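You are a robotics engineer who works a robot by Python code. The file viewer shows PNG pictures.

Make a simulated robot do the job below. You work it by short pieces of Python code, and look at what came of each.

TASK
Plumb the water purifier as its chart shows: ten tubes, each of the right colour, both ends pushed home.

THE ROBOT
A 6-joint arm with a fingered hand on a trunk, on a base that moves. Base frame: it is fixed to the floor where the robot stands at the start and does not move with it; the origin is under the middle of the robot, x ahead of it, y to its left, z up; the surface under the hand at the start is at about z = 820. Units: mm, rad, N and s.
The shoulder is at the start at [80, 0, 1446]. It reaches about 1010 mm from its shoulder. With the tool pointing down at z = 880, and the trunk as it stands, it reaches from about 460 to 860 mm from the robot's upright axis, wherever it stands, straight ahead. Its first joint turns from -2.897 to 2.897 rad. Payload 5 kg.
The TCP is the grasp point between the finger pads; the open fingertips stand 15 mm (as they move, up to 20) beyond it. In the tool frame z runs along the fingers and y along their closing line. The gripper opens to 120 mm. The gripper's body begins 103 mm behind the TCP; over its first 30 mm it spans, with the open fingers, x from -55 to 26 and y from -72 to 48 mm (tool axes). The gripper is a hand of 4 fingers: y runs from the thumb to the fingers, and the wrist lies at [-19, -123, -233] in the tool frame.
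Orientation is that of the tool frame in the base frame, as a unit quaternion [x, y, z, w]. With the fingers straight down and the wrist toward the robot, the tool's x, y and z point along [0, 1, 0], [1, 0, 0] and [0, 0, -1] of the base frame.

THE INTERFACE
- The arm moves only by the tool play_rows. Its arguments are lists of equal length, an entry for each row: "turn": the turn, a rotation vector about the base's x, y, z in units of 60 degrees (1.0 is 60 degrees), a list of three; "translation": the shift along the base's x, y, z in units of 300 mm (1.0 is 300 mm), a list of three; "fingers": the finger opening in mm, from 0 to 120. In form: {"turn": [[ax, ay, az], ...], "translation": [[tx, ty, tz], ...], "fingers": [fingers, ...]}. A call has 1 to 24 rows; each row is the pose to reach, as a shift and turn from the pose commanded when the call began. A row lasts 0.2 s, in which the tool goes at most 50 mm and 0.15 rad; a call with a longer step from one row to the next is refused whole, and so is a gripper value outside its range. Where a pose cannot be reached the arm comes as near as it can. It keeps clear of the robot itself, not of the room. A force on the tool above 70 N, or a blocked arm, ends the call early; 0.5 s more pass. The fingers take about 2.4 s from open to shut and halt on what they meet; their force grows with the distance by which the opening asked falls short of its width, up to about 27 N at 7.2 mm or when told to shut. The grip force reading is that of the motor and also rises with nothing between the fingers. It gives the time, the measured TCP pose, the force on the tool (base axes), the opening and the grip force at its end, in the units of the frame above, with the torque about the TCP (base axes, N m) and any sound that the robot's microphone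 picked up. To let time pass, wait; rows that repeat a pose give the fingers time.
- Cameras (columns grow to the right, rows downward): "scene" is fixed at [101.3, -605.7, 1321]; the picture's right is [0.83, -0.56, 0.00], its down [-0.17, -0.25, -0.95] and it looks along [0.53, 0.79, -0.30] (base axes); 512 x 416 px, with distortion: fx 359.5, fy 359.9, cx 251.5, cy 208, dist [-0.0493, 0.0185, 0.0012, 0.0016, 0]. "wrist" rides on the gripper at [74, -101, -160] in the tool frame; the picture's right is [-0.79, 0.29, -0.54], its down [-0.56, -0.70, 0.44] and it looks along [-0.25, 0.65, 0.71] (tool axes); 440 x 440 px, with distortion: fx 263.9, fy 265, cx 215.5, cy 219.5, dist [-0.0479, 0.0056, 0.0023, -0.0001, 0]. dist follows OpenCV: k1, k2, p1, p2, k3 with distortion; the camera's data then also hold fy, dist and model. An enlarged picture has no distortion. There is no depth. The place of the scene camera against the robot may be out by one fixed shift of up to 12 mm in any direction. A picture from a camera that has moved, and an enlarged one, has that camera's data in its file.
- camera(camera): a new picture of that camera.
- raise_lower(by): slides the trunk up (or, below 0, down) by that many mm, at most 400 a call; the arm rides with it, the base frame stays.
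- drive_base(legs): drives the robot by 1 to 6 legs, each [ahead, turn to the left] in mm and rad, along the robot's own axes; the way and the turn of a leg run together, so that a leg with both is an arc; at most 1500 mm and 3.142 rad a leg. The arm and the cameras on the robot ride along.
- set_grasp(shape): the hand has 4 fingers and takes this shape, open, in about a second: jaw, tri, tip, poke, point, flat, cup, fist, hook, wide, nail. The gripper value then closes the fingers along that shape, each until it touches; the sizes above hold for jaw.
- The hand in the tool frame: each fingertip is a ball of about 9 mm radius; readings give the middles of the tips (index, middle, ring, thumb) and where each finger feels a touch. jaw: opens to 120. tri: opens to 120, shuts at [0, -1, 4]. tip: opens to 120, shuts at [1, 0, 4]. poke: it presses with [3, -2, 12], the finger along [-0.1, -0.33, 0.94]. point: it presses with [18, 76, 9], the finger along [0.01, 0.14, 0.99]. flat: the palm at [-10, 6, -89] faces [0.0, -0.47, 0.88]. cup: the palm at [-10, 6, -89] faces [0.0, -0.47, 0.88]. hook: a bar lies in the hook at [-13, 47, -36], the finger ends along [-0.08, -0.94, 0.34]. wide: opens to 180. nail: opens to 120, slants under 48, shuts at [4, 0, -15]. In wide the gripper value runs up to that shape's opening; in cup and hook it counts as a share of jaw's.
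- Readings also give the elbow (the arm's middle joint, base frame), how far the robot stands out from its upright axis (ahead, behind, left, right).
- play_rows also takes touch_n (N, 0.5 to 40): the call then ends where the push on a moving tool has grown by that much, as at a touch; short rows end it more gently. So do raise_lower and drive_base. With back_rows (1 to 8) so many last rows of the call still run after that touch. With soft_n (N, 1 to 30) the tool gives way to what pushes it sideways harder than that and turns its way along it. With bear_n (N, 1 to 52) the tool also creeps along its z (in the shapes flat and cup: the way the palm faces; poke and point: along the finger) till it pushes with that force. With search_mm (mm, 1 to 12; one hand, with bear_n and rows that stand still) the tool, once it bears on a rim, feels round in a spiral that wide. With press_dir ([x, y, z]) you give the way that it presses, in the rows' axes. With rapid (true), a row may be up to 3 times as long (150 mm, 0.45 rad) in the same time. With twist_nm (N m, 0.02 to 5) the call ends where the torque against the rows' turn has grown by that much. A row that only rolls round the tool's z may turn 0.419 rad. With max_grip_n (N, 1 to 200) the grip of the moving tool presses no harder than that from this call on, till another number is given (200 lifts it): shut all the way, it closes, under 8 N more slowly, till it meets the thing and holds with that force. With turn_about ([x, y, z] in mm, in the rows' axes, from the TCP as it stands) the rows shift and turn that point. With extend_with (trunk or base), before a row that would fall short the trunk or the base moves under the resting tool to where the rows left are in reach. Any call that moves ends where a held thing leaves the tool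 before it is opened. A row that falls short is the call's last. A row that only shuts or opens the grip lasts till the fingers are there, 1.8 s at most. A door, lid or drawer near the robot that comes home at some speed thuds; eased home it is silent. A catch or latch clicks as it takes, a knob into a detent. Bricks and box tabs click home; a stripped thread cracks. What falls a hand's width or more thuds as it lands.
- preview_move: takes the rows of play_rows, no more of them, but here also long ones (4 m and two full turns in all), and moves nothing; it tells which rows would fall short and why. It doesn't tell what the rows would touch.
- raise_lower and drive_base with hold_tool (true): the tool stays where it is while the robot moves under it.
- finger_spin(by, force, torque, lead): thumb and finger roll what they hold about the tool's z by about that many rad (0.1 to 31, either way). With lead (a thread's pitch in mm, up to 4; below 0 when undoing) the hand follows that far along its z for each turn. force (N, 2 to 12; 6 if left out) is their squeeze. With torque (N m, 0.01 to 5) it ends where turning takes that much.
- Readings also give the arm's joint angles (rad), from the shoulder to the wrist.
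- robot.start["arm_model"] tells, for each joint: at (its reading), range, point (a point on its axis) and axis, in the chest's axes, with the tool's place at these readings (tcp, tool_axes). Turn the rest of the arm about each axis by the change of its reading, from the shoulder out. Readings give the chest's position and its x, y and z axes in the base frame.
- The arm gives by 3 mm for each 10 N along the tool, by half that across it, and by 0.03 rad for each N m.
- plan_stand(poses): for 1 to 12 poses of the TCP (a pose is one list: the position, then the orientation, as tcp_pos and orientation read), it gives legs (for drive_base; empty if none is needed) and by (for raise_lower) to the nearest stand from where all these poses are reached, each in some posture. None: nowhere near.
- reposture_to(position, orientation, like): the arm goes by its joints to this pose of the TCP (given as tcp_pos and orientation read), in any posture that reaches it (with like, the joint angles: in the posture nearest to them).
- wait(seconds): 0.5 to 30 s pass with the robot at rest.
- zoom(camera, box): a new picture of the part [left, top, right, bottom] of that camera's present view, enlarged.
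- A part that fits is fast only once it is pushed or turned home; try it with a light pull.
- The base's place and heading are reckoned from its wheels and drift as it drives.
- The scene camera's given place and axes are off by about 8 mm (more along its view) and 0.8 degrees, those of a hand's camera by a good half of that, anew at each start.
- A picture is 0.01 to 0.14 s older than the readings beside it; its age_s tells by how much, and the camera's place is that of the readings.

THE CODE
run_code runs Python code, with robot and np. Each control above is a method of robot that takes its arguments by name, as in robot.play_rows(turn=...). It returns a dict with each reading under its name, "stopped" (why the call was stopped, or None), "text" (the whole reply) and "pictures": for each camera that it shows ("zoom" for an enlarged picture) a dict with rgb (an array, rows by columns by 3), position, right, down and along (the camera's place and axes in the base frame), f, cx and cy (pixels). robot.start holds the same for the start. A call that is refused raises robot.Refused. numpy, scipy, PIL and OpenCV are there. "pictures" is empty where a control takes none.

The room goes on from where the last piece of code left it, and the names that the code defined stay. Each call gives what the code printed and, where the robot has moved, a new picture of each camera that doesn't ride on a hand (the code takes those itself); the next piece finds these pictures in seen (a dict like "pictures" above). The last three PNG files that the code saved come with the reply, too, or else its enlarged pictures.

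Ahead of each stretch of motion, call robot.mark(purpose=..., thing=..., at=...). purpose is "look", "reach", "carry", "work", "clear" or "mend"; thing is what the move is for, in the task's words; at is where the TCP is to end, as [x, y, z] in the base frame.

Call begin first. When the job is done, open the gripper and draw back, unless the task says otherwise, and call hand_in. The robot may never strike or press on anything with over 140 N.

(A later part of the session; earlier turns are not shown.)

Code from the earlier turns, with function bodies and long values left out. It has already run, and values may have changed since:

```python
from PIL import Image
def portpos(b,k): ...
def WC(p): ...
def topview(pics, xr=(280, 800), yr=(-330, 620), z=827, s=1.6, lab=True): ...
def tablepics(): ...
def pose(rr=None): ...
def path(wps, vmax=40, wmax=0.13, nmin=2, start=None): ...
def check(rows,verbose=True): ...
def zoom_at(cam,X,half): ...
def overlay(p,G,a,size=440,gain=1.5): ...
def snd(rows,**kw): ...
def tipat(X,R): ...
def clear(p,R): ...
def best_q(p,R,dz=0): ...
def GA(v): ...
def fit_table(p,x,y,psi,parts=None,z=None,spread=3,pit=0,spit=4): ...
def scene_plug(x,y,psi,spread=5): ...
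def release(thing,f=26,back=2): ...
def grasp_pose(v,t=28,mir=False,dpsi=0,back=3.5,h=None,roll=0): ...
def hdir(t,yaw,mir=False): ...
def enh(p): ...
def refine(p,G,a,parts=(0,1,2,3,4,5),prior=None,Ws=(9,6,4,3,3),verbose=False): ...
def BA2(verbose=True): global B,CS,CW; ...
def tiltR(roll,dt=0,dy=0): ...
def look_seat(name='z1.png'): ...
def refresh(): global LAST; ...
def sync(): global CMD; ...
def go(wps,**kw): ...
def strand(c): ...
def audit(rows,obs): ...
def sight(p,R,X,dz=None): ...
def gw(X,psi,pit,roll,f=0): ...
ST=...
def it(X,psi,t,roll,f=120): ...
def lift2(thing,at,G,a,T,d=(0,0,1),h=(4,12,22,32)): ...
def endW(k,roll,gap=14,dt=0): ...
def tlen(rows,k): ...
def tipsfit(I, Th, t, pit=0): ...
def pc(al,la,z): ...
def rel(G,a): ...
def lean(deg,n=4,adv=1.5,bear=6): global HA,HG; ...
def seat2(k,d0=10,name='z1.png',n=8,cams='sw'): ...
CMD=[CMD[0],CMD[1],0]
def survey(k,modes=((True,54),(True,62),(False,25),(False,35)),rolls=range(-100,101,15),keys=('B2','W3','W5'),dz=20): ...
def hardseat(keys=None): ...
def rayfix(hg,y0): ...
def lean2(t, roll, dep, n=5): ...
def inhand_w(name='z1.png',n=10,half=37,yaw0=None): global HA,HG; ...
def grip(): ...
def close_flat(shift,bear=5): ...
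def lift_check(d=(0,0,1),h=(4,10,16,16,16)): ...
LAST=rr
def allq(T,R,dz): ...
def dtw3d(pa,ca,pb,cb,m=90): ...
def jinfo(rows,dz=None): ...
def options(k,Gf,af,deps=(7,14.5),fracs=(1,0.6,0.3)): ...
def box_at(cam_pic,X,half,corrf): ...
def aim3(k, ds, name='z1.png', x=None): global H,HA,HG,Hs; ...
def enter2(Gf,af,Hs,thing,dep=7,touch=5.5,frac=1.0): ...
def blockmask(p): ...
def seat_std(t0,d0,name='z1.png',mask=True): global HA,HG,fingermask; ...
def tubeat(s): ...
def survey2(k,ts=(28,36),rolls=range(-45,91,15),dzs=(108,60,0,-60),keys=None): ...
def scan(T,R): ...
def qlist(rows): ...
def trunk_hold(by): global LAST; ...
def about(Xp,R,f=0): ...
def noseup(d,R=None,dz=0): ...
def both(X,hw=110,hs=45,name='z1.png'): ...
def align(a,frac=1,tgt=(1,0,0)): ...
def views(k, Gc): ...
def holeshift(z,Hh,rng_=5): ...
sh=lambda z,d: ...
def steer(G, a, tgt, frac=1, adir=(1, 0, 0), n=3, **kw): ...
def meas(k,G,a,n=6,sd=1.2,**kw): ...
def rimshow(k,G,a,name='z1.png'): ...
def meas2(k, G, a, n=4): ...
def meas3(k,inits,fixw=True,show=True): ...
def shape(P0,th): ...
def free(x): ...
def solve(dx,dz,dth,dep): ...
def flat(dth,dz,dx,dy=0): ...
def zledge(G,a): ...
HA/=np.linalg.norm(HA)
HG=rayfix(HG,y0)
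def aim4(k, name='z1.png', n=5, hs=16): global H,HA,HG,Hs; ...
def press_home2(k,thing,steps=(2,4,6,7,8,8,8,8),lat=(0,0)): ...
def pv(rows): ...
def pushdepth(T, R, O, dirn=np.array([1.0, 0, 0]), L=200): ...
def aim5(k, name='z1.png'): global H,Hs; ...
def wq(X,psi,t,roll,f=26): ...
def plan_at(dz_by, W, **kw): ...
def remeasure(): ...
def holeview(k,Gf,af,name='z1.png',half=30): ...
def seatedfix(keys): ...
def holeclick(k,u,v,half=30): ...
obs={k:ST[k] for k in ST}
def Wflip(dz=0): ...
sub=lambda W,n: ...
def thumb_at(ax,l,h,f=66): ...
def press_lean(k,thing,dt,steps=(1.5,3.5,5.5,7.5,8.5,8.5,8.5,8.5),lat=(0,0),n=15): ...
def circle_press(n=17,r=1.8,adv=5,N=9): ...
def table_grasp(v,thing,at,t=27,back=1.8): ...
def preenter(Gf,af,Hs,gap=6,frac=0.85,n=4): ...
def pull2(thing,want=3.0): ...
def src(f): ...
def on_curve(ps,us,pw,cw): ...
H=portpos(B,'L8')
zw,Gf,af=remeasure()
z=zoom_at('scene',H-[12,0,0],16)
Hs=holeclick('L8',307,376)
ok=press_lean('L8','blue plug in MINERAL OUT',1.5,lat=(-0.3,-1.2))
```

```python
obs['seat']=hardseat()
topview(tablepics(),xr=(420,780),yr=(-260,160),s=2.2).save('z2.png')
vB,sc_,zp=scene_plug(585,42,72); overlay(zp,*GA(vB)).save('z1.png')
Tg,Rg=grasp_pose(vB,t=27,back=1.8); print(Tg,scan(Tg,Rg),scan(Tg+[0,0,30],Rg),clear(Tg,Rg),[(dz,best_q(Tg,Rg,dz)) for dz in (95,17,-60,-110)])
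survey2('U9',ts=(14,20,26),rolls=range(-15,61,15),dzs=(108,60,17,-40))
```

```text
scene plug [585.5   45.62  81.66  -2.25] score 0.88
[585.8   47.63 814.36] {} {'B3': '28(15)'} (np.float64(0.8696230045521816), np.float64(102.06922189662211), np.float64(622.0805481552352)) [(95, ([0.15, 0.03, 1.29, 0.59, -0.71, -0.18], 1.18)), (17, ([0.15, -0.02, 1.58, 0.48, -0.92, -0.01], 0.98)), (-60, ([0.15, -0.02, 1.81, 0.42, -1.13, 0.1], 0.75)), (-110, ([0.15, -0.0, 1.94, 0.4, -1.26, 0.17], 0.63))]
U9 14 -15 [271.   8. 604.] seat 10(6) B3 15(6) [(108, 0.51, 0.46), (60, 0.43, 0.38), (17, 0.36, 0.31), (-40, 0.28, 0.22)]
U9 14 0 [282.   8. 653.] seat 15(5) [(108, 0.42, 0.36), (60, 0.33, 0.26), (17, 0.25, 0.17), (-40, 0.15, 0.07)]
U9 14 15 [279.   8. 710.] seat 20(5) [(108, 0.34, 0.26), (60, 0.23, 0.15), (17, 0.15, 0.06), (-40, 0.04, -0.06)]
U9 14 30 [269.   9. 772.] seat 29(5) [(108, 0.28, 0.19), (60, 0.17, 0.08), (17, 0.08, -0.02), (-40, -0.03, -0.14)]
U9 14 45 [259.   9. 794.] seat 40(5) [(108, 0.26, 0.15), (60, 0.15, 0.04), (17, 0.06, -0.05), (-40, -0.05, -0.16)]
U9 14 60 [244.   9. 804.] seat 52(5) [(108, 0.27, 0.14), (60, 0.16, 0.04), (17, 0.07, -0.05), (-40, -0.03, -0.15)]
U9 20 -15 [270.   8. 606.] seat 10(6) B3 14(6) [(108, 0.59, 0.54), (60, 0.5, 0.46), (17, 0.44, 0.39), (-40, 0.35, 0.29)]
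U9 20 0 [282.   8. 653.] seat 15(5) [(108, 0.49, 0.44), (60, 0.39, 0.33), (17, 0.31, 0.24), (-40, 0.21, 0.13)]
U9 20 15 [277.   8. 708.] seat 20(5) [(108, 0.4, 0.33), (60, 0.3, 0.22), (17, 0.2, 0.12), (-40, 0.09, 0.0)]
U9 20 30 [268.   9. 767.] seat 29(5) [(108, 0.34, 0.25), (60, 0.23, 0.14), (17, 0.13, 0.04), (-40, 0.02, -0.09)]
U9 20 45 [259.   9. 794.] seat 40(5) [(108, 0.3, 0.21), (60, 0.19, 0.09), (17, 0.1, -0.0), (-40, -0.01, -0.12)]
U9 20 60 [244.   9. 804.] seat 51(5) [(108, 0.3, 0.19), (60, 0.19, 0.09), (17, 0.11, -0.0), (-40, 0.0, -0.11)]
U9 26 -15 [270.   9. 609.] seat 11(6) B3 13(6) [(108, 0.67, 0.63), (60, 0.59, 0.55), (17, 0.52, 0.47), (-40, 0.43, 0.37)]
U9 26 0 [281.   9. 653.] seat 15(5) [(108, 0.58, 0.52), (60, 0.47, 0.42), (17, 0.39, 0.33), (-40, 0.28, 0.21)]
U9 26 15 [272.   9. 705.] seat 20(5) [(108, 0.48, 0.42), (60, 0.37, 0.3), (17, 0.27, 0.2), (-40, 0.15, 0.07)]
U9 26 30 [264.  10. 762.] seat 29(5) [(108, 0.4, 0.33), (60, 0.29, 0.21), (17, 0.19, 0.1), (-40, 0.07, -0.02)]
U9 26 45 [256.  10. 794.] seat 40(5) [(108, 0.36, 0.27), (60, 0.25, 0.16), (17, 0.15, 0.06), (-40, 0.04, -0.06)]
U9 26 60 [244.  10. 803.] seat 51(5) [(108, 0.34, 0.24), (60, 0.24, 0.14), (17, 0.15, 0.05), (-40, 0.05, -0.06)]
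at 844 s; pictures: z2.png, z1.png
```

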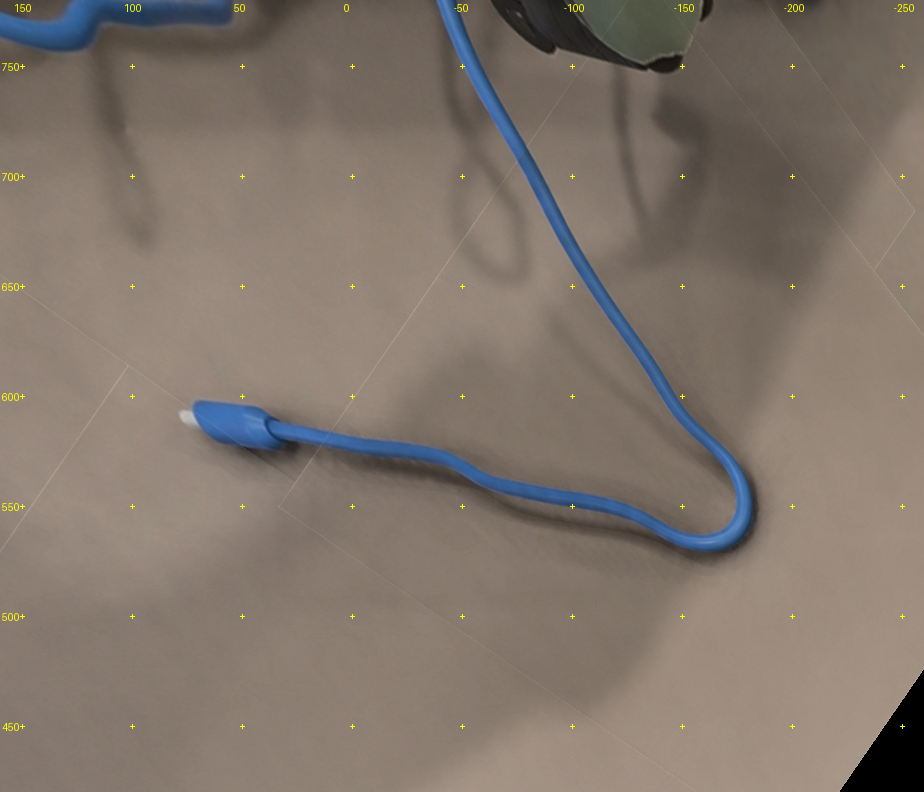

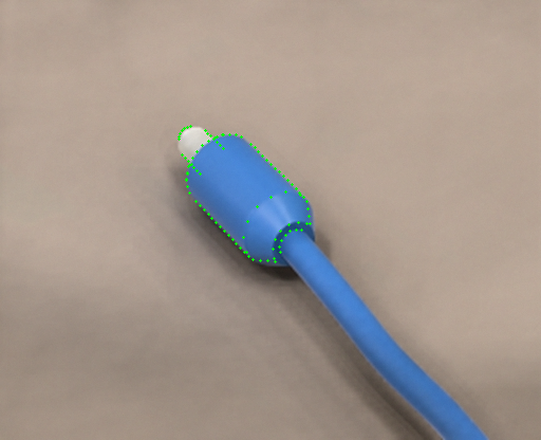

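```python
ST['B1']=obs['B1']=strand([[721,-126,909],[680,-130,900],[630,-145,868],[580,-170,835],[545,-180,827],[535,-160,826],[555,-100,826],[578,0,826]])
p0,R0_=CMD[0].copy(),CMD[1].copy(); print(p0,pose()[0])
p0=pose()[0]
W=[(p0+R0_@[0,0,-24]+[-3,0,0],R0_,26),wq((660,-165,925),0,24,66),wq((545,-165,925),20,27,48),wq((505,-70,905),50,27,22),wq((535,20,880),72,27,6),(Tg+[0,0,20],Rg,26)]
rows=path(W,start=[p0,R0_,26]); check(rows); audit(rows,obs); print(pv(rows)); qlist(rows)
for i,(p,R,f) in enumerate(rows): print(i,scan(p,R),np.round(clear(p,R)))
```

```text
[ 733.9  -117.3   903.98] [ 740.6 -117.5  904.8]
rows 19 ik True joint margin 0.25 max dq 0.28 q [ 0.15 -0.02  1.64  0.46 -0.97  0.02] clear table/board/wall [ 21.  13. 622.]
audit (mm,row,part) {'B2': (94, 18, 15), 'W3': (137, 18, 18), 'W5': (56, 18, 26), 'R1': (306, 18, 2), 'R2': (160, 18, 3), 'W2': (368, 18, 18), 'W4': (47, 18, 30), 'seat': (14, 0, 1), 'B3': (13, 13, 4), 'B1': (16, 0, 23)} forearm low 974
every row is in reach
[ 735. -132.  910.] [ 0.48  0.72  0.72  0.6  -1.46  1.32] 0.55
[ 714. -144.  916.] [ 0.51  0.63  0.91  0.58 -1.53  1.35] 0.48
[ 673. -150.  918.] [ 0.54  0.48  1.19  0.56 -1.61  1.4 ] 0.4
[ 635. -152.  918.] [ 0.56  0.38  1.36  0.52 -1.66  1.34] 0.34
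[ 596. -152.  917.] [ 0.59  0.3   1.51  0.47 -1.72  1.24] 0.29
[ 562. -153.  916.] [ 0.6   0.23  1.63  0.42 -1.75  1.12] 0.26
[ 543. -153.  914.] [ 0.61  0.19  1.7   0.38 -1.75  1.02] 0.25
[ 531. -147.  912.] [ 0.6   0.14  1.76  0.36 -1.73  0.91] 0.28
[ 520. -133.  908.] [ 0.58  0.09  1.82  0.34 -1.69  0.81] 0.32
[ 512. -114.  903.] [ 0.54  0.03  1.87  0.32 -1.64  0.73] 0.37
[506. -93. 898.] [ 0.49 -0.02  1.92  0.3  -1.58  0.66] 0.43
[503. -72. 893.] [ 0.43 -0.07  1.95  0.28 -1.51  0.59] 0.5
[504. -52. 888.] [ 0.38 -0.1   1.97  0.28 -1.43  0.52] 0.58
[509. -28. 882.] [ 0.32 -0.13  1.96  0.29 -1.34  0.45] 0.6
[518.  -3. 876.] [ 0.26 -0.14  1.94  0.3  -1.25  0.38] 0.63
[530.  19. 868.] [ 0.2  -0.14  1.9   0.32 -1.16  0.29] 0.67
[551.  35. 855.] [ 0.17 -0.1   1.81  0.38 -1.07  0.17] 0.76
[573.  44. 841.] [ 0.16 -0.05  1.7   0.43 -1.01  0.07] 0.86
[586.  48. 834.] [ 0.15 -0.02  1.64  0.46 -0.97  0.02] 0.92
0 {'seat': '14(1)', 'B1': '16(23)'} [ 41.  13. 814.]
1 {'seat': '29(0)', 'B1': '26(23)'} [ 48.  35. 825.]
2 {'B1': '29(0)'} [ 53.  74. 829.]
3 {} [ 57. 104. 827.]
4 {} [ 62. 137. 825.]
5 {} [ 67. 167. 822.]
6 {} [ 69. 186. 819.]
7 {} [ 69. 201. 811.]
8 {} [ 68. 201. 782.]
9 {} [ 66. 199. 749.]
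10 {} [ 65. 199. 714.]
11 {} [ 63. 196. 680.]
12 {'B3': '25(30)'} [ 61. 192. 652.]
13 {'B3': '13(4)'} [ 58. 182. 625.]
14 {'B3': '24(4)'} [ 55. 171. 653.]
15 {} [ 49. 156. 637.]
16 {'B1': '30(11)'} [ 39. 135. 627.]
17 {'B1': '17(23)'} [ 27. 112. 623.]
18 {'B1': '16(10)'} [ 21. 100. 622.]
at 844 s; pictures: scene
```

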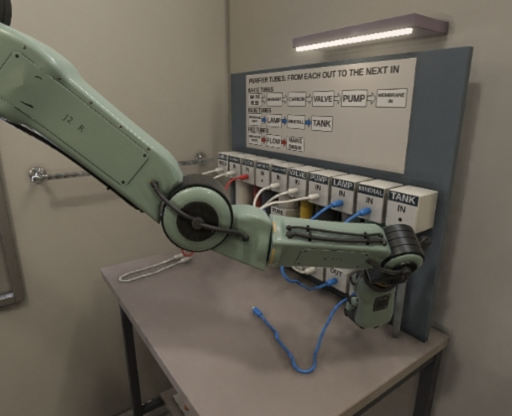

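```python
import time
release('blue plug in MINERAL OUT'); time.sleep(0.5); sync()
p0,R0_=CMD[0].copy(),CMD[1].copy()
W=[(p0+R0_@[0,0,-24]+[-3,0,0],R0_,26),wq((660,-167,925),0,24,66),wq((540,-165,915),20,27,48),wq((495,-70,890),50,27,22),wq((530,22,868),72,27,6),(Tg+[0,0,20],Rg,26)]
rows=path(W); assert check(rows); audit(rows,obs); s_=pv(rows); print(s_); assert 'every row' in s_
robot.mark(purpose='reach',thing='last blue tube, free plug',at=Tg.tolist())
go(W); print(LAST['wrist_force'])
G,a=GA(vB); zw=WC(zoom_at('wrist',G,40)); v,sc_=fit_table(zw,*vB[:3]); print(v,sc_); overlay(zw,*GA(v)).save('z1.png')
Image.fromarray(enh(zoom_at('scene',H-[14,0,0],20))).save('z2.png')
```

```text
rows 19 ik True joint margin 0.27 max dq 0.27 q [ 0.15 -0.02  1.65  0.46 -0.98  0.02] clear table/board/wall [ 21.  13. 622.]
audit (mm,row,part) {'B2': (94, 18, 15), 'W3': (137, 18, 18), 'W5': (56, 18, 26), 'R1': (306, 18, 2), 'R2': (160, 18, 3), 'W2': (368, 18, 18), 'W4': (47, 18, 30), 'seat': (13, 0, 1), 'B3': (30, 13, 4), 'B1': (14, 17, 23)} forearm low 973
every row is in reach
rows 19 ik True joint margin 0.27 max dq 0.27 q [ 0.15 -0.02  1.65  0.46 -0.98  0.02] clear table/board/wall [ 21.  13. 622.]
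t 849.7 {'stopped': None, 'tcp_pos': [584.4, 49.3, 834.6], 'wrist_force': [-0.1, -0.2, 1.0], 'ft_torque': [0.02, 0.02, -0.01], 'finger_gap': 25.3, 'grasp_force': 0.1} tips [4.4, 21.3, -14.4] [2.8, -22.5, -16.0]
   joints allow a turn about the tool's z of: [2.967, -2.793]
settled by [-0.67 -0.83  0.26]
[-0.1, -0.2, 1.0]
[586.45  46.64  82.63  -1.11] 0.8481331450951444
at 850 s; pictures: scene, z1.png, z2.png
```

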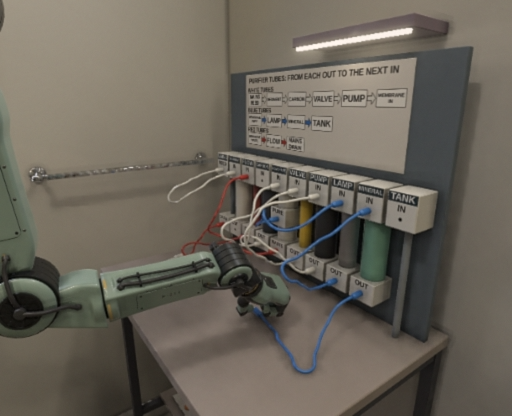

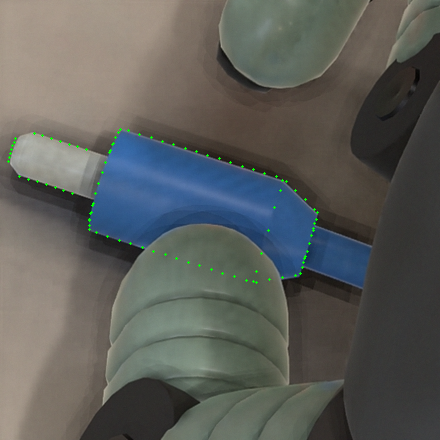

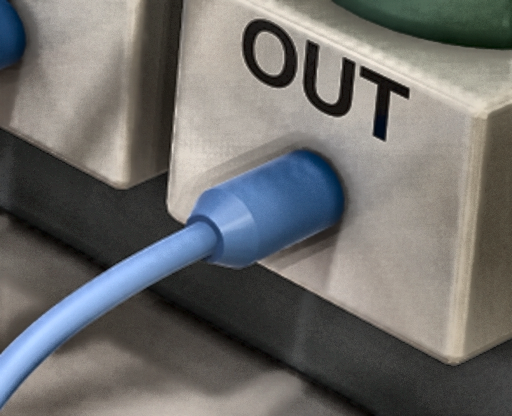

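```python
table_grasp(v,'last blue tube, free plug to TANK IN',portpos(B,'U9')-[16,0,0])
print(LAST['grasp_force'],LAST['finger_gap'],LAST['touch'])
```

```text
rows 4 ik True joint margin 0.93 max dq 0.03 q [ 0.16 -0.01  1.58  0.49 -0.93 -0.03] clear table/board/wall [  3.  98. 622.]
tips along/side/up [[-0.0, -22.8, 4.0], [-1.9, 21.0, 4.6]]
shift [-1.57 -0.72 -2.19]
on table [0.1, 0.5, 5.8] [[-2.1, 16.1, -6.7], None, None, [-1.4, -24.8, -7.3]]
t 852.7 {'stopped': None, 'tcp_pos': [584.8, 48.1, 814.1], 'wrist_force': [-1.2, -0.3, 6.1], 'ft_torque': [-0.02, 0.06, -0.02], 'finger_gap': 12.8, 'grasp_force': 0.7} tips [5.3, 13.9, -13.6] [3.5, -17.5, -17.2]
   mean force: [-1.16, 0.17, 4.84] | touch: [[1.1, 9.9, -9.9], -, -, [-1.3, -16.8, -9.5]] | joints allow a turn about the tool's z of: [2.967, -1.92]
t 853.6 {'stopped': None, 'tcp_pos': [585.8, 48.1, 815.0], 'wrist_force': [-1.0, -0.3, 3.6], 'ft_torque': [0.0, 0.01, -0.03], 'finger_gap': 7.8, 'grasp_force': 27.2} tips [4.9, 10.3, -15.0] [4.5, -15.6, -18.5]
   mean force: [-0.75, 0.26, 3.94] | touch: [[4.4, 5.4, -13.7], -, -, [3.7, -10.4, -15.4]] | joints allow a turn about the tool's z of: [2.967, -1.92]
t 854.9 {'stopped': None, 'tcp_pos': [585.2, 48.2, 841.9], 'wrist_force': [0.4, -0.6, -0.8], 'ft_torque': [-0.02, 0.01, -0.03], 'finger_gap': 7.2, 'grasp_force': 12.0} tips [4.5, 10.7, -14.1] [3.2, -16.5, -16.8]
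   touch: [[4.4, 5.1, -14.1], -, -, [2.1, -10.4, -16.8]] | joints allow a turn about the tool's z of: [2.094, -2.793]
in hand G [  3.99  -1.25 -10.96] t/yaw 28.7/-4.4 inliers 141/142 others [(102, '19.0/-10.7', -10.2)] | tip [586.41  77.25 852.6 ] axis [ 0.06  1.   -0.04]
in hand [  4.   -1.3 -11. ] t 28.7 yaw -4.4 back 2.6 off 3.8
12.0 7.2 [[4.4, 5.1, -14.1], None, None, [2.1, -10.4, -16.8]]
at 855 s; pictures: scene, z1.png
```

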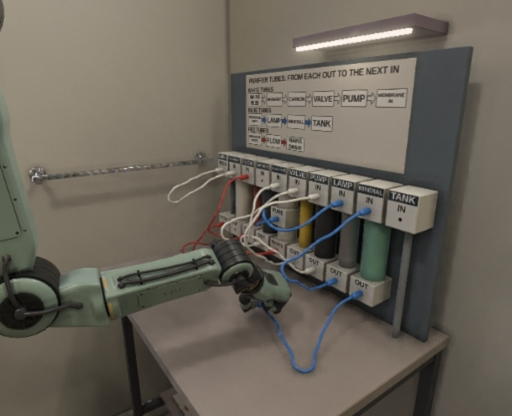

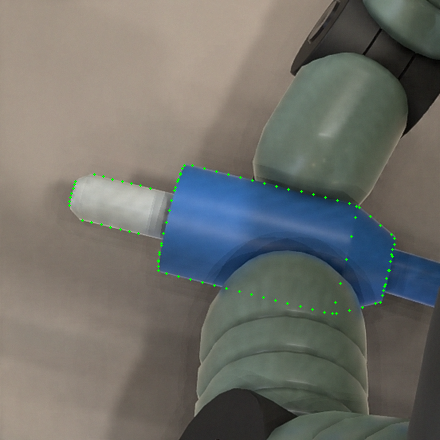

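```python
H=portpos(B,'U9'); print(H)
ob_={k:o for k,o in obs.items() if k!='B1'}
for roll in (0,-8):
    Ri=tiltR(roll,0)
    W=[gw((535,30,860),84,6,0),gw((490,-50,885),78,16,0),gw((485,-150,950),52,26,0),gw((535,-215,1035),22,26,0),gw((620,-218,1090),4,14,roll/2),(tipat(H-[20,0,0],Ri),Ri,0)]
    rows=path(W,vmax=30,wmax=0.1); check(rows); audit(rows,ob_); print(pv(rows)); print('sight',sight(W[-1][0],Ri,H))
qlist(rows)
```

```text
[ 754.87 -203.65 1109.56]
rows 24 ik True joint margin 0.35 max dq 0.22 q [ 0.14  0.47  1.75 -0.62 -1.66  1.44] clear table/board/wall [ 28.  39. 628.]
audit (mm,row,part) {'B2': (98, 23, 6), 'W3': (151, 0, 7), 'W5': (61, 0, 3), 'R1': (310, 0, 0), 'R2': (165, 0, 3), 'W2': (377, 0, 18), 'W4': (49, 0, 30), 'seat': (26, 23, 5), 'B3': (24, 23, 5)} forearm low 972
every row is in reach
sight -4(2)
rows 24 ik True joint margin 0.38 max dq 0.24 q [ 0.1   0.44  1.74 -0.76 -1.59  1.44] clear table/board/wall [ 28.  39. 620.]
audit (mm,row,part) {'B2': (90, 23, 6), 'W3': (151, 0, 7), 'W5': (61, 0, 3), 'R1': (310, 0, 0), 'R2': (165, 0, 3), 'W2': (377, 0, 18), 'W4': (49, 0, 30), 'seat': (25, 23, 5), 'B3': (21, 23, 5)} forearm low 972
every row is in reach
sight -9(2)
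[573.  47. 843.] [ 0.18 -0.05  1.69  0.49 -1.    0.01] 0.87
[550.  39. 846.] [ 0.24 -0.11  1.73  0.58 -1.01 -0.03] 0.83
[528.  26. 851.] [ 0.32 -0.15  1.77  0.68 -1.04 -0.09] 0.8
[510.   2. 858.] [ 0.44 -0.18  1.79  0.77 -1.1  -0.15] 0.78
[496. -26. 867.] [ 0.56 -0.19  1.79  0.84 -1.18 -0.2 ] 0.77
[492. -51. 877.] [ 0.65 -0.18  1.79  0.89 -1.22 -0.21] 0.78
[491. -74. 888.] [ 0.71 -0.19  1.81  0.91 -1.21 -0.17] 0.75
[491. -95. 901.] [ 0.76 -0.2   1.84  0.93 -1.19 -0.12] 0.72
[ 490. -116.  916.] [ 0.81 -0.21  1.87  0.93 -1.17 -0.06] 0.69
[ 490. -134.  930.] [ 0.84 -0.22  1.91  0.93 -1.14  0.01] 0.66
[ 490. -151.  945.] [ 0.86 -0.24  1.95  0.91 -1.11  0.1 ] 0.61
[ 495. -167.  961.] [ 0.84 -0.25  2.01  0.83 -1.05  0.22] 0.56
[ 503. -183.  977.] [ 0.81 -0.25  2.05  0.73 -1.    0.36] 0.51
[ 515. -197.  994.] [ 0.76 -0.24  2.1   0.59 -0.95  0.54] 0.47
[ 528. -208. 1010.] [ 0.7  -0.22  2.13  0.42 -0.92  0.74] 0.44
[ 541. -214. 1025.] [ 0.61 -0.2   2.16  0.22 -0.91  0.97] 0.41
[ 557. -216. 1040.] [ 0.51 -0.15  2.19 -0.02 -0.99  1.16] 0.38
[ 576. -218. 1054.] [ 0.4  -0.08  2.19 -0.22 -1.11  1.31] 0.38
[ 598. -219. 1068.] [ 0.31  0.01  2.15 -0.39 -1.24  1.41] 0.41
[ 622. -220. 1078.] [ 0.23  0.11  2.09 -0.53 -1.35  1.48] 0.48
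[ 647. -218. 1087.] [ 0.18  0.21  2.   -0.61 -1.45  1.46] 0.56
[ 676. -213. 1093.] [ 0.14  0.33  1.89 -0.69 -1.53  1.45] 0.48
[ 696. -209. 1097.] [ 0.11  0.4   1.79 -0.73 -1.57  1.44] 0.44
[ 707. -207. 1098.] [ 0.1   0.44  1.74 -0.76 -1.59  1.44] 0.42
at 855 s; pictures: scene
```

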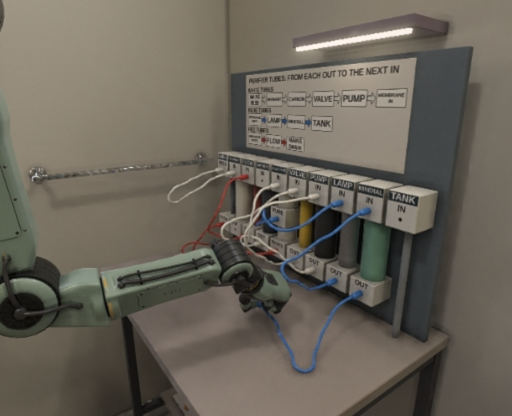

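```python
Ri=tiltR(0,0)
W=[gw((535,30,860),84,6,0),gw((492,-50,885),78,16,0),gw((488,-150,950),52,26,0),gw((537,-213,1035),22,26,0),gw((620,-216,1090),4,14,0),(tipat(H-[20,0,0],Ri),Ri,0)]
rows=path(W,vmax=30,wmax=0.1); assert check(rows) and len(rows)<=24; audit(rows,ob_); s_=pv(rows); assert 'every row' in s_
robot.mark(purpose='carry',thing='last blue tube, free plug to TANK IN',at=W[-1][0].tolist())
rr=snd(rows)
if rr['stopped'] or rr['finger_gap']<1: raise RuntimeError('stop')
refresh(); Gf,af=aim5('U9'); holeview('U9',Gf,af,'z2.png'); options('U9',Gf,af)
Image.fromarray(enh(zoom_at('scene',H-[12,0,0],22))).save('z3.png')
```

```text
rows 24 ik True joint margin 0.35 max dq 0.22 q [ 0.14  0.47  1.75 -0.62 -1.66  1.44] clear table/board/wall [ 28.  39. 628.]
audit (mm,row,part) {'B2': (98, 23, 6), 'W3': (151, 0, 7), 'W5': (61, 0, 3), 'R1': (310, 0, 0), 'R2': (165, 0, 3), 'W2': (377, 0, 18), 'W4': (49, 0, 30), 'seat': (26, 23, 5), 'B3': (24, 23, 5)} forearm low 972
t 860.2 {'stopped': None, 'tcp_pos': [707.2, -206.5, 1097.2], 'wrist_force': [0.1, 0.1, 0.1], 'ft_torque': [0.01, 0.0, 0.0], 'finger_gap': 4.7, 'grasp_force': 12.1} tips [6.2, 9.9, -14.2] [4.4, -15.6, -16.5]
   touch: [[5.6, 5.2, -12.0], -, -, [5.2, -9.1, -12.1]] | joints allow a turn about the tool's z of: [0.524, -3.491]
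holes [('U9', 0.78, [0.1, 0.0])] fix [-1.19 -0.29 -0.16] [ 0.   -0.01 -0.01] sd [0.45 0.84 1.27]
in hand G [ 4.8  -1.26 -8.1 ] t/yaw 14.6/-0.7 inliers 108/128 others [(106, '20.9/3.6', -8.2), (77, '10.4/-3.2', -9.1)] | tip [ 738.39 -206.47 1113.28] axis [ 0.97 -0.06  0.25]
in hand [ 4.8 -1.3 -8.1] t 14.6 yaw -0.7 back 3.0 off 6.9
TIP-HOLE [-17.67  -3.12   3.57] axis deg [-3.46 14.46] seen ['U9']
camera [ 703.73 -103.68 1269.34]
1 7 [288.   14.5 650.2] [(5, 14.5), (0, 15.8), (1, 16.4)] seat 17(5) ([0.14, 0.64, 1.53, -0.64, -1.77, 1.27], 0.23)
1 14.5 [288.    7.  650.2] [(5, 7.0), (0, 8.3), (1, 8.9)] seat 17(5) ([0.13, 0.66, 1.5, -0.64, -1.76, 1.28], 0.24)
0.6 7 [284.5  14.4 647.4] [(5, 14.4), (1, 16.5), (0, 16.9)] seat 16(5) ([0.13, 0.59, 1.59, -0.63, -1.72, 1.35], 0.29)
0.6 14.5 [284.5   6.9 647.4] [(5, 6.9), (1, 9.0), (0, 9.4)] seat 16(5) ([0.13, 0.6, 1.56, -0.63, -1.71, 1.36], 0.3)
0.3 7 [282.   14.1 645. ] [(5, 14.1), (1, 16.4), (0, 17.4)] seat 15(5) ([0.13, 0.55, 1.63, -0.62, -1.67, 1.41], 0.34)
0.3 14.5 [282.    6.6 645. ] [(5, 6.6), (1, 8.9), (0, 9.9)] seat 14(5) ([0.13, 0.57, 1.6, -0.62, -1.66, 1.42], 0.35)
at 861 s; pictures: scene, z1.png, z2.png, z3.png
```

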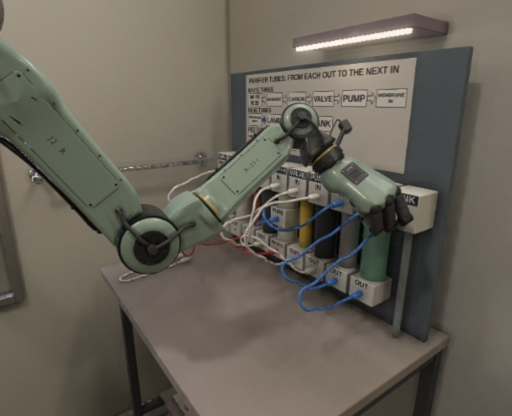

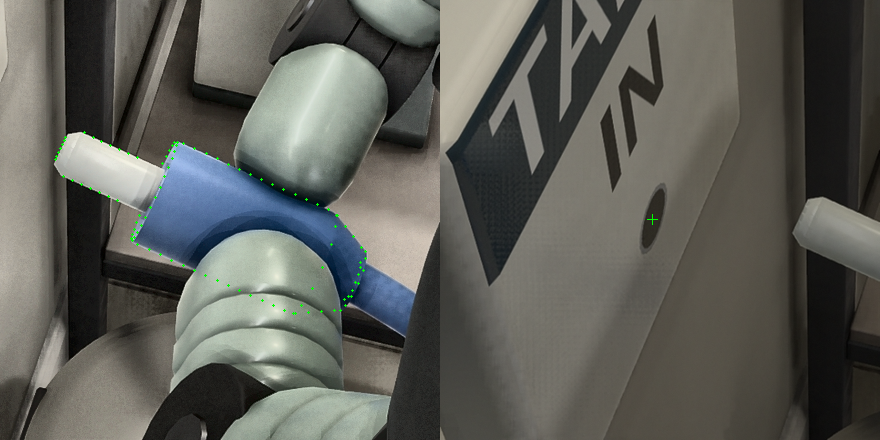

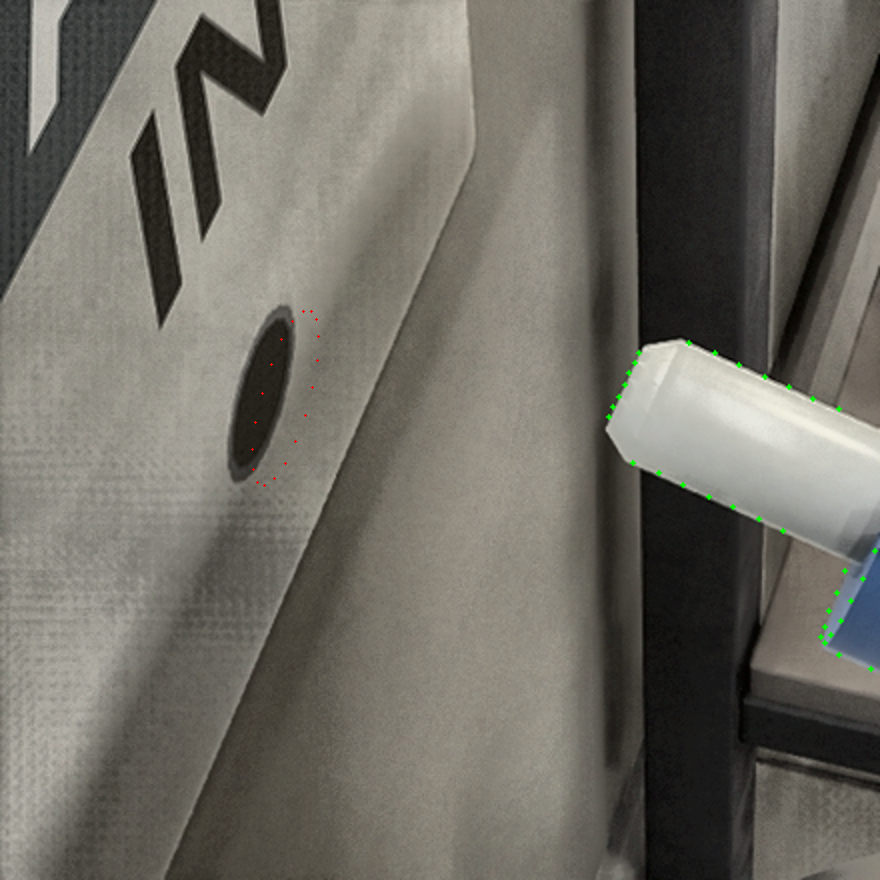

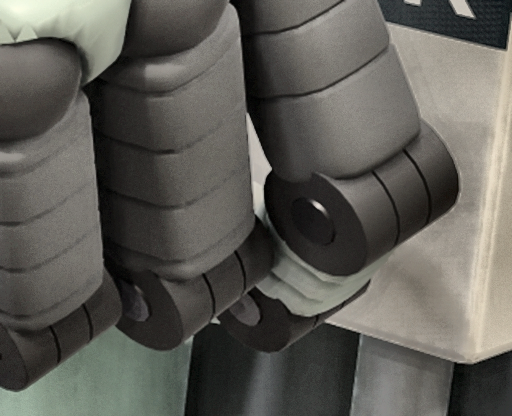

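```python
p_,R_=pose(); zc=WC(zoom_at('wrist',Gf+12*af,37))
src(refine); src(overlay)
ims=[]
a2=R_@hdir(20.9,3.6,False); G2,a2,ng,n=refine(zc,Gf,a2); G1,a1,ng1,n1=refine(zc,Gf,af)
print(ng1,n1,R_.T@a1,R_.T@(G1-p_),G1+30*a1,'|',ng,n,R_.T@a2,R_.T@(G2-p_),G2+30*a2)
Image.fromarray(enh(zc)).resize((1100,1100),Image.BICUBIC).save('z1.png')
def big(z,G,a,s=2):
    return overlay(dict(z,rgb=enh(z)),G,a,gain=1.0).resize((440*s,440*s),Image.BICUBIC)
Image.fromarray(np.hstack([np.array(big(zc,G1,a1)),np.array(big(zc,G2,a2))])).save('z2.png')
```

```text
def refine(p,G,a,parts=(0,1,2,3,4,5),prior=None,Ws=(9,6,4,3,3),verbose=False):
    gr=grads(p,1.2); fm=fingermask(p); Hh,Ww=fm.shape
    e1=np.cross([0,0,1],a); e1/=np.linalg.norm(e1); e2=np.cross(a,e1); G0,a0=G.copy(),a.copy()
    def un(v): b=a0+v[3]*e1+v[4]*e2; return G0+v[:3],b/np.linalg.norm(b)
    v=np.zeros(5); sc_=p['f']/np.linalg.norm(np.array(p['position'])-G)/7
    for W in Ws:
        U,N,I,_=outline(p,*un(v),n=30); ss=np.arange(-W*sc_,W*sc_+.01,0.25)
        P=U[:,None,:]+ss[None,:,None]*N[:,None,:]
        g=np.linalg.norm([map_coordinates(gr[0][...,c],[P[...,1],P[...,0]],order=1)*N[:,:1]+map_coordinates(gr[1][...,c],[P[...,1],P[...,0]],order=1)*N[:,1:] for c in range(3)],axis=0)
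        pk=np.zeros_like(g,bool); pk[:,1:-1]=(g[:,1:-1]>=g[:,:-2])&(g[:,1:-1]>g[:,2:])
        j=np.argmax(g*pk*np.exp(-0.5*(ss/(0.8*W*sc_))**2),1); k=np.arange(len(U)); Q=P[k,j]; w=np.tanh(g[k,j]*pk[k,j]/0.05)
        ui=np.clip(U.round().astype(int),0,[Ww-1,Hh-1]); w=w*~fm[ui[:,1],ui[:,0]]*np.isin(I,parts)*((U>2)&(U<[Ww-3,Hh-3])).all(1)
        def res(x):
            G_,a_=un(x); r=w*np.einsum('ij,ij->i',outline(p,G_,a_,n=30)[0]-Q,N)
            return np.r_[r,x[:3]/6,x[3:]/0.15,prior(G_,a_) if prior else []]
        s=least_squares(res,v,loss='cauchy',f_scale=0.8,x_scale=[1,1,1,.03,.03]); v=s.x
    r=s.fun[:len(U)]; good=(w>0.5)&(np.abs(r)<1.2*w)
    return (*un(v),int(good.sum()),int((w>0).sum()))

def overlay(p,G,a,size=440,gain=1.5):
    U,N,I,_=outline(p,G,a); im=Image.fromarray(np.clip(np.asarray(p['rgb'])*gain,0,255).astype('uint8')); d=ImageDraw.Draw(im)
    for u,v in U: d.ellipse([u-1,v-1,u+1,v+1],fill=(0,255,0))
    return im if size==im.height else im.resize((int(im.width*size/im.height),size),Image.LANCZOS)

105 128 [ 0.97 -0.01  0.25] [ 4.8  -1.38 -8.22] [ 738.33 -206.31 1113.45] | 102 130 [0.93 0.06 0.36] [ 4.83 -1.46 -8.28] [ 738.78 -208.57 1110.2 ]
at 861 s; pictures: z1.png, z2.png
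```

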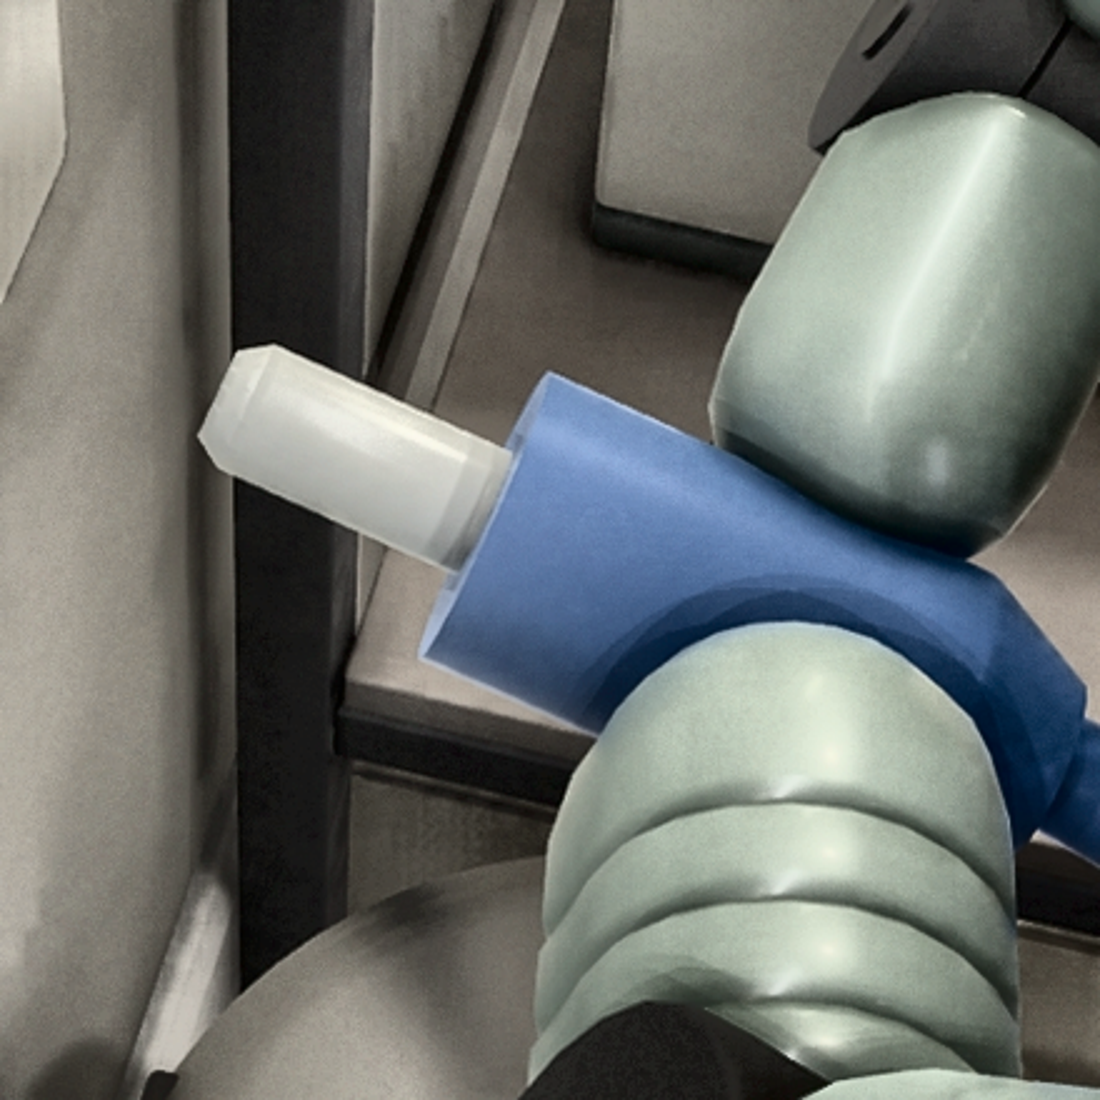

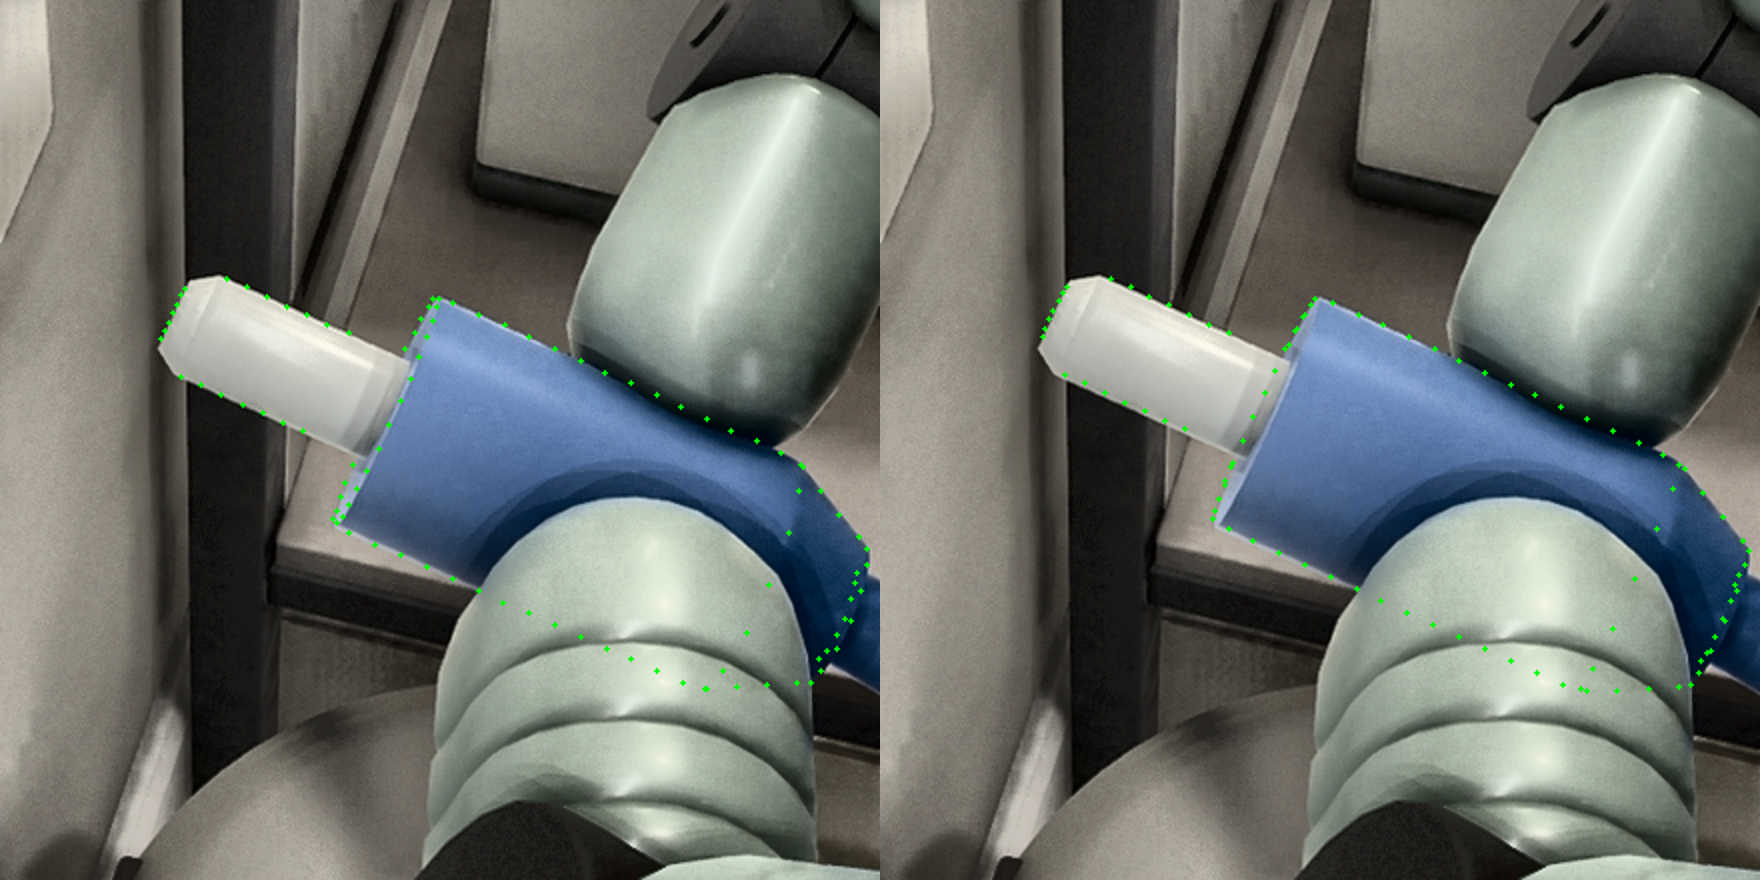

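```python
Hs=holeclick('U9',261,394)
robot.mark(purpose='work',thing='blue plug into TANK IN',at=(pose()[0]+[32,3,3]).tolist())
preenter(Gf,af,Hs,gap=6,frac=0.8); zw,Gf,af=remeasure(); grip(); print('tip-hole',Gf+30*af-Hs); holeview('U9',Gf,af,'z1.png')
```

```text
hole shift [1.18 0.28 0.21]
rows 4 ik True joint margin 0.23 max dq 0.05 q [ 0.14  0.6   1.61 -0.64 -1.78  1.29] clear table/board/wall [285.  29. 645.]
t 861.7 {'stopped': None, 'tcp_pos': [715.8, -203.9, 1099.3], 'wrist_force': [-0.6, 0.6, -0.1], 'ft_torque': [0.0, -0.06, -0.03], 'finger_gap': 4.9, 'grasp_force': 12.0} tips [6.2, 9.9, -14.2] [5.8, -16.1, -15.8]
   touch: [[4.7, 3.6, -11.2], -, -, [3.3, -9.2, -11.9]] | joints allow a turn about the tool's z of: [0.349, -3.316]
in hand G [ 4.77 -1.26 -7.98] t/yaw 14.4/-0.7 inliers 132/136 others [(114, '21.5/4.0', -8.7), (101, '10.9/-3.0', -7.9)] | tip [ 750.09 -202.37 1110.8 ] axis [ 1.   -0.01  0.05]
in hand [ 4.8 -1.3 -8. ] t 14.4 yaw -0.7 back 3.0 off 7.0
tip-hole [-5.96  1.01  1.03]
camera [ 743.43 -101.06 1271.47]
at 862 s; pictures: scene, z1.png
```

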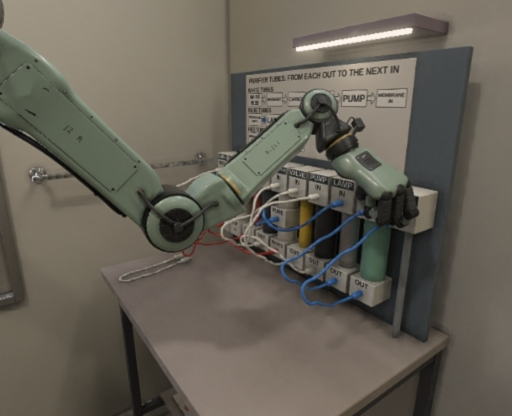

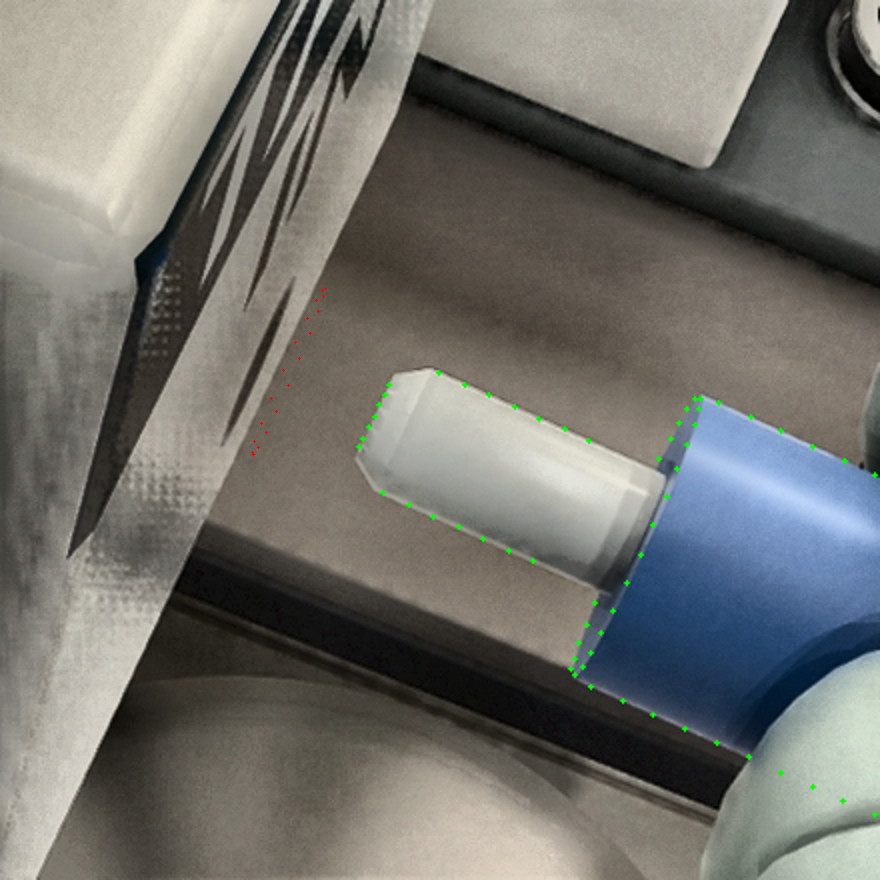

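```python
Hs=holeclick('U9',258,361)
rr=enter2(Gf,af,Hs,'blue plug into TANK IN',dep=6.5,touch=5.5,frac=0.6); look_seat()
```

```text
hole shift [1.58 0.15 0.03]
clearance at entry [288.1  15.6 649.4] home [288.1   7.6 649.4] seated 17(5)
t 863.4 {'stopped': None, 'tcp_pos': [726.7, -205.7, 1099.6], 'wrist_force': [-3.0, -2.1, -1.9], 'ft_torque': [0.02, -0.01, -0.04], 'finger_gap': 4.4, 'grasp_force': 17.8} tips [6.1, 11.2, -12.9] [4.0, -16.7, -16.8]
   touch: [[5.6, 5.0, -8.7], -, -, [3.9, -9.4, -9.6]] | joints allow a turn about the tool's z of: [0.524, -3.491]
depth by hand 6.0 tip-hole [ 6.03  0.91 -0.14]
at 864 s; pictures: scene, z1.png
```

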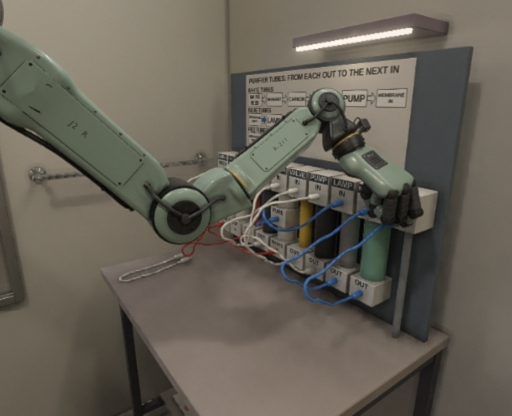

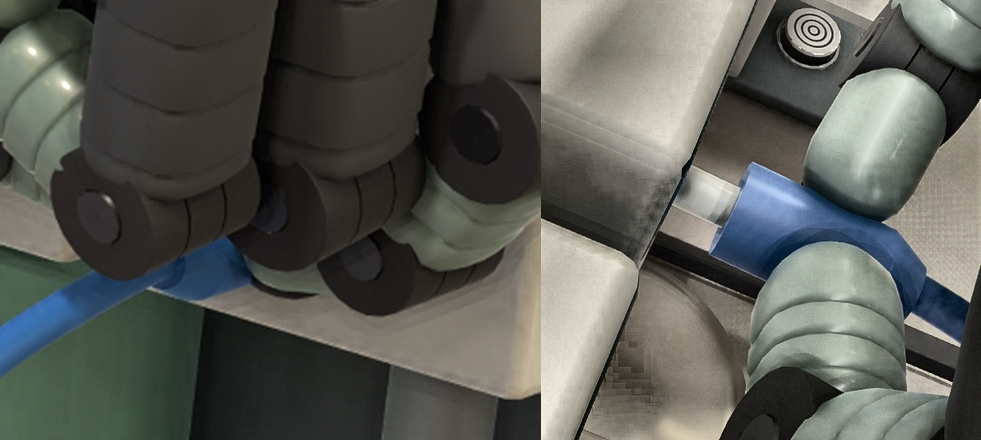

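```python
HG0,HA0=HG.copy(),HA.copy(); zw,Gf,af=remeasure(); grip(); print('tip-hole',Gf+30*af-Hs, np.degrees(af[1:])); big(zw,Gf,af).save('z1.png')
```

```text
in hand G [ 3.41 -1.34 -7.42] t/yaw 14.1/0.1 inliers 100/131 others [(92, '18.9/3.4', -8.6), (71, '8.3/-3.8', -6.4)] | tip [ 759.76 -203.66 1109.45] axis [ 1.   -0.02  0.02]
in hand [ 3.4 -1.3 -7.4] t 14.1 yaw 0.1 back 1.8 off 7.9
tip-hole [ 3.32 -0.16 -0.15] [-1.29  1.4 ]
at 864 s; pictures: z1.png
```

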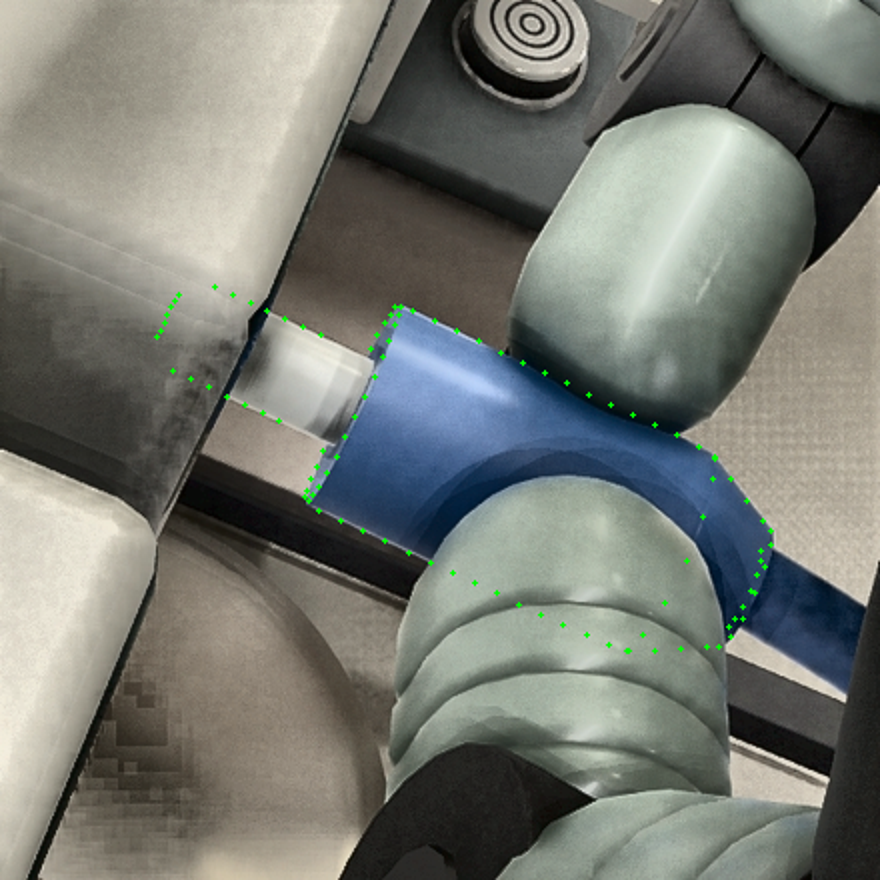

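```python
ok=press_lean('U9','blue plug in TANK IN',2.0,steps=(2,4,6,8,10,10,10,10),lat=(-0.6,-1.3)); print(ok)
```

```text
clear home [286.7   6.  649.9] z [ 0.27 -0.02 -0.96] -> [ 0.3  -0.02 -0.95]
t 865.8 {'stopped': None, 'tcp_pos': [736.7, -207.7, 1101.0], 'wrist_force': [-13.3, 1.7, 0.7], 'ft_torque': [0.0, -0.14, 0.02], 'finger_gap': 3.7, 'grasp_force': 27.6} tips [5.0, 9.2, -13.9] [2.6, -15.8, -17.2]
   mean force: [-12.43, 1.83, 0.7] | touch: [[2.4, 5.3, -9.1], -, -, [1.6, -8.6, -8.3]] | joints allow a turn about the tool's z of: [0.524, -4.189]
depth 11.2
False
at 866 s; pictures: scene, z1.png
```

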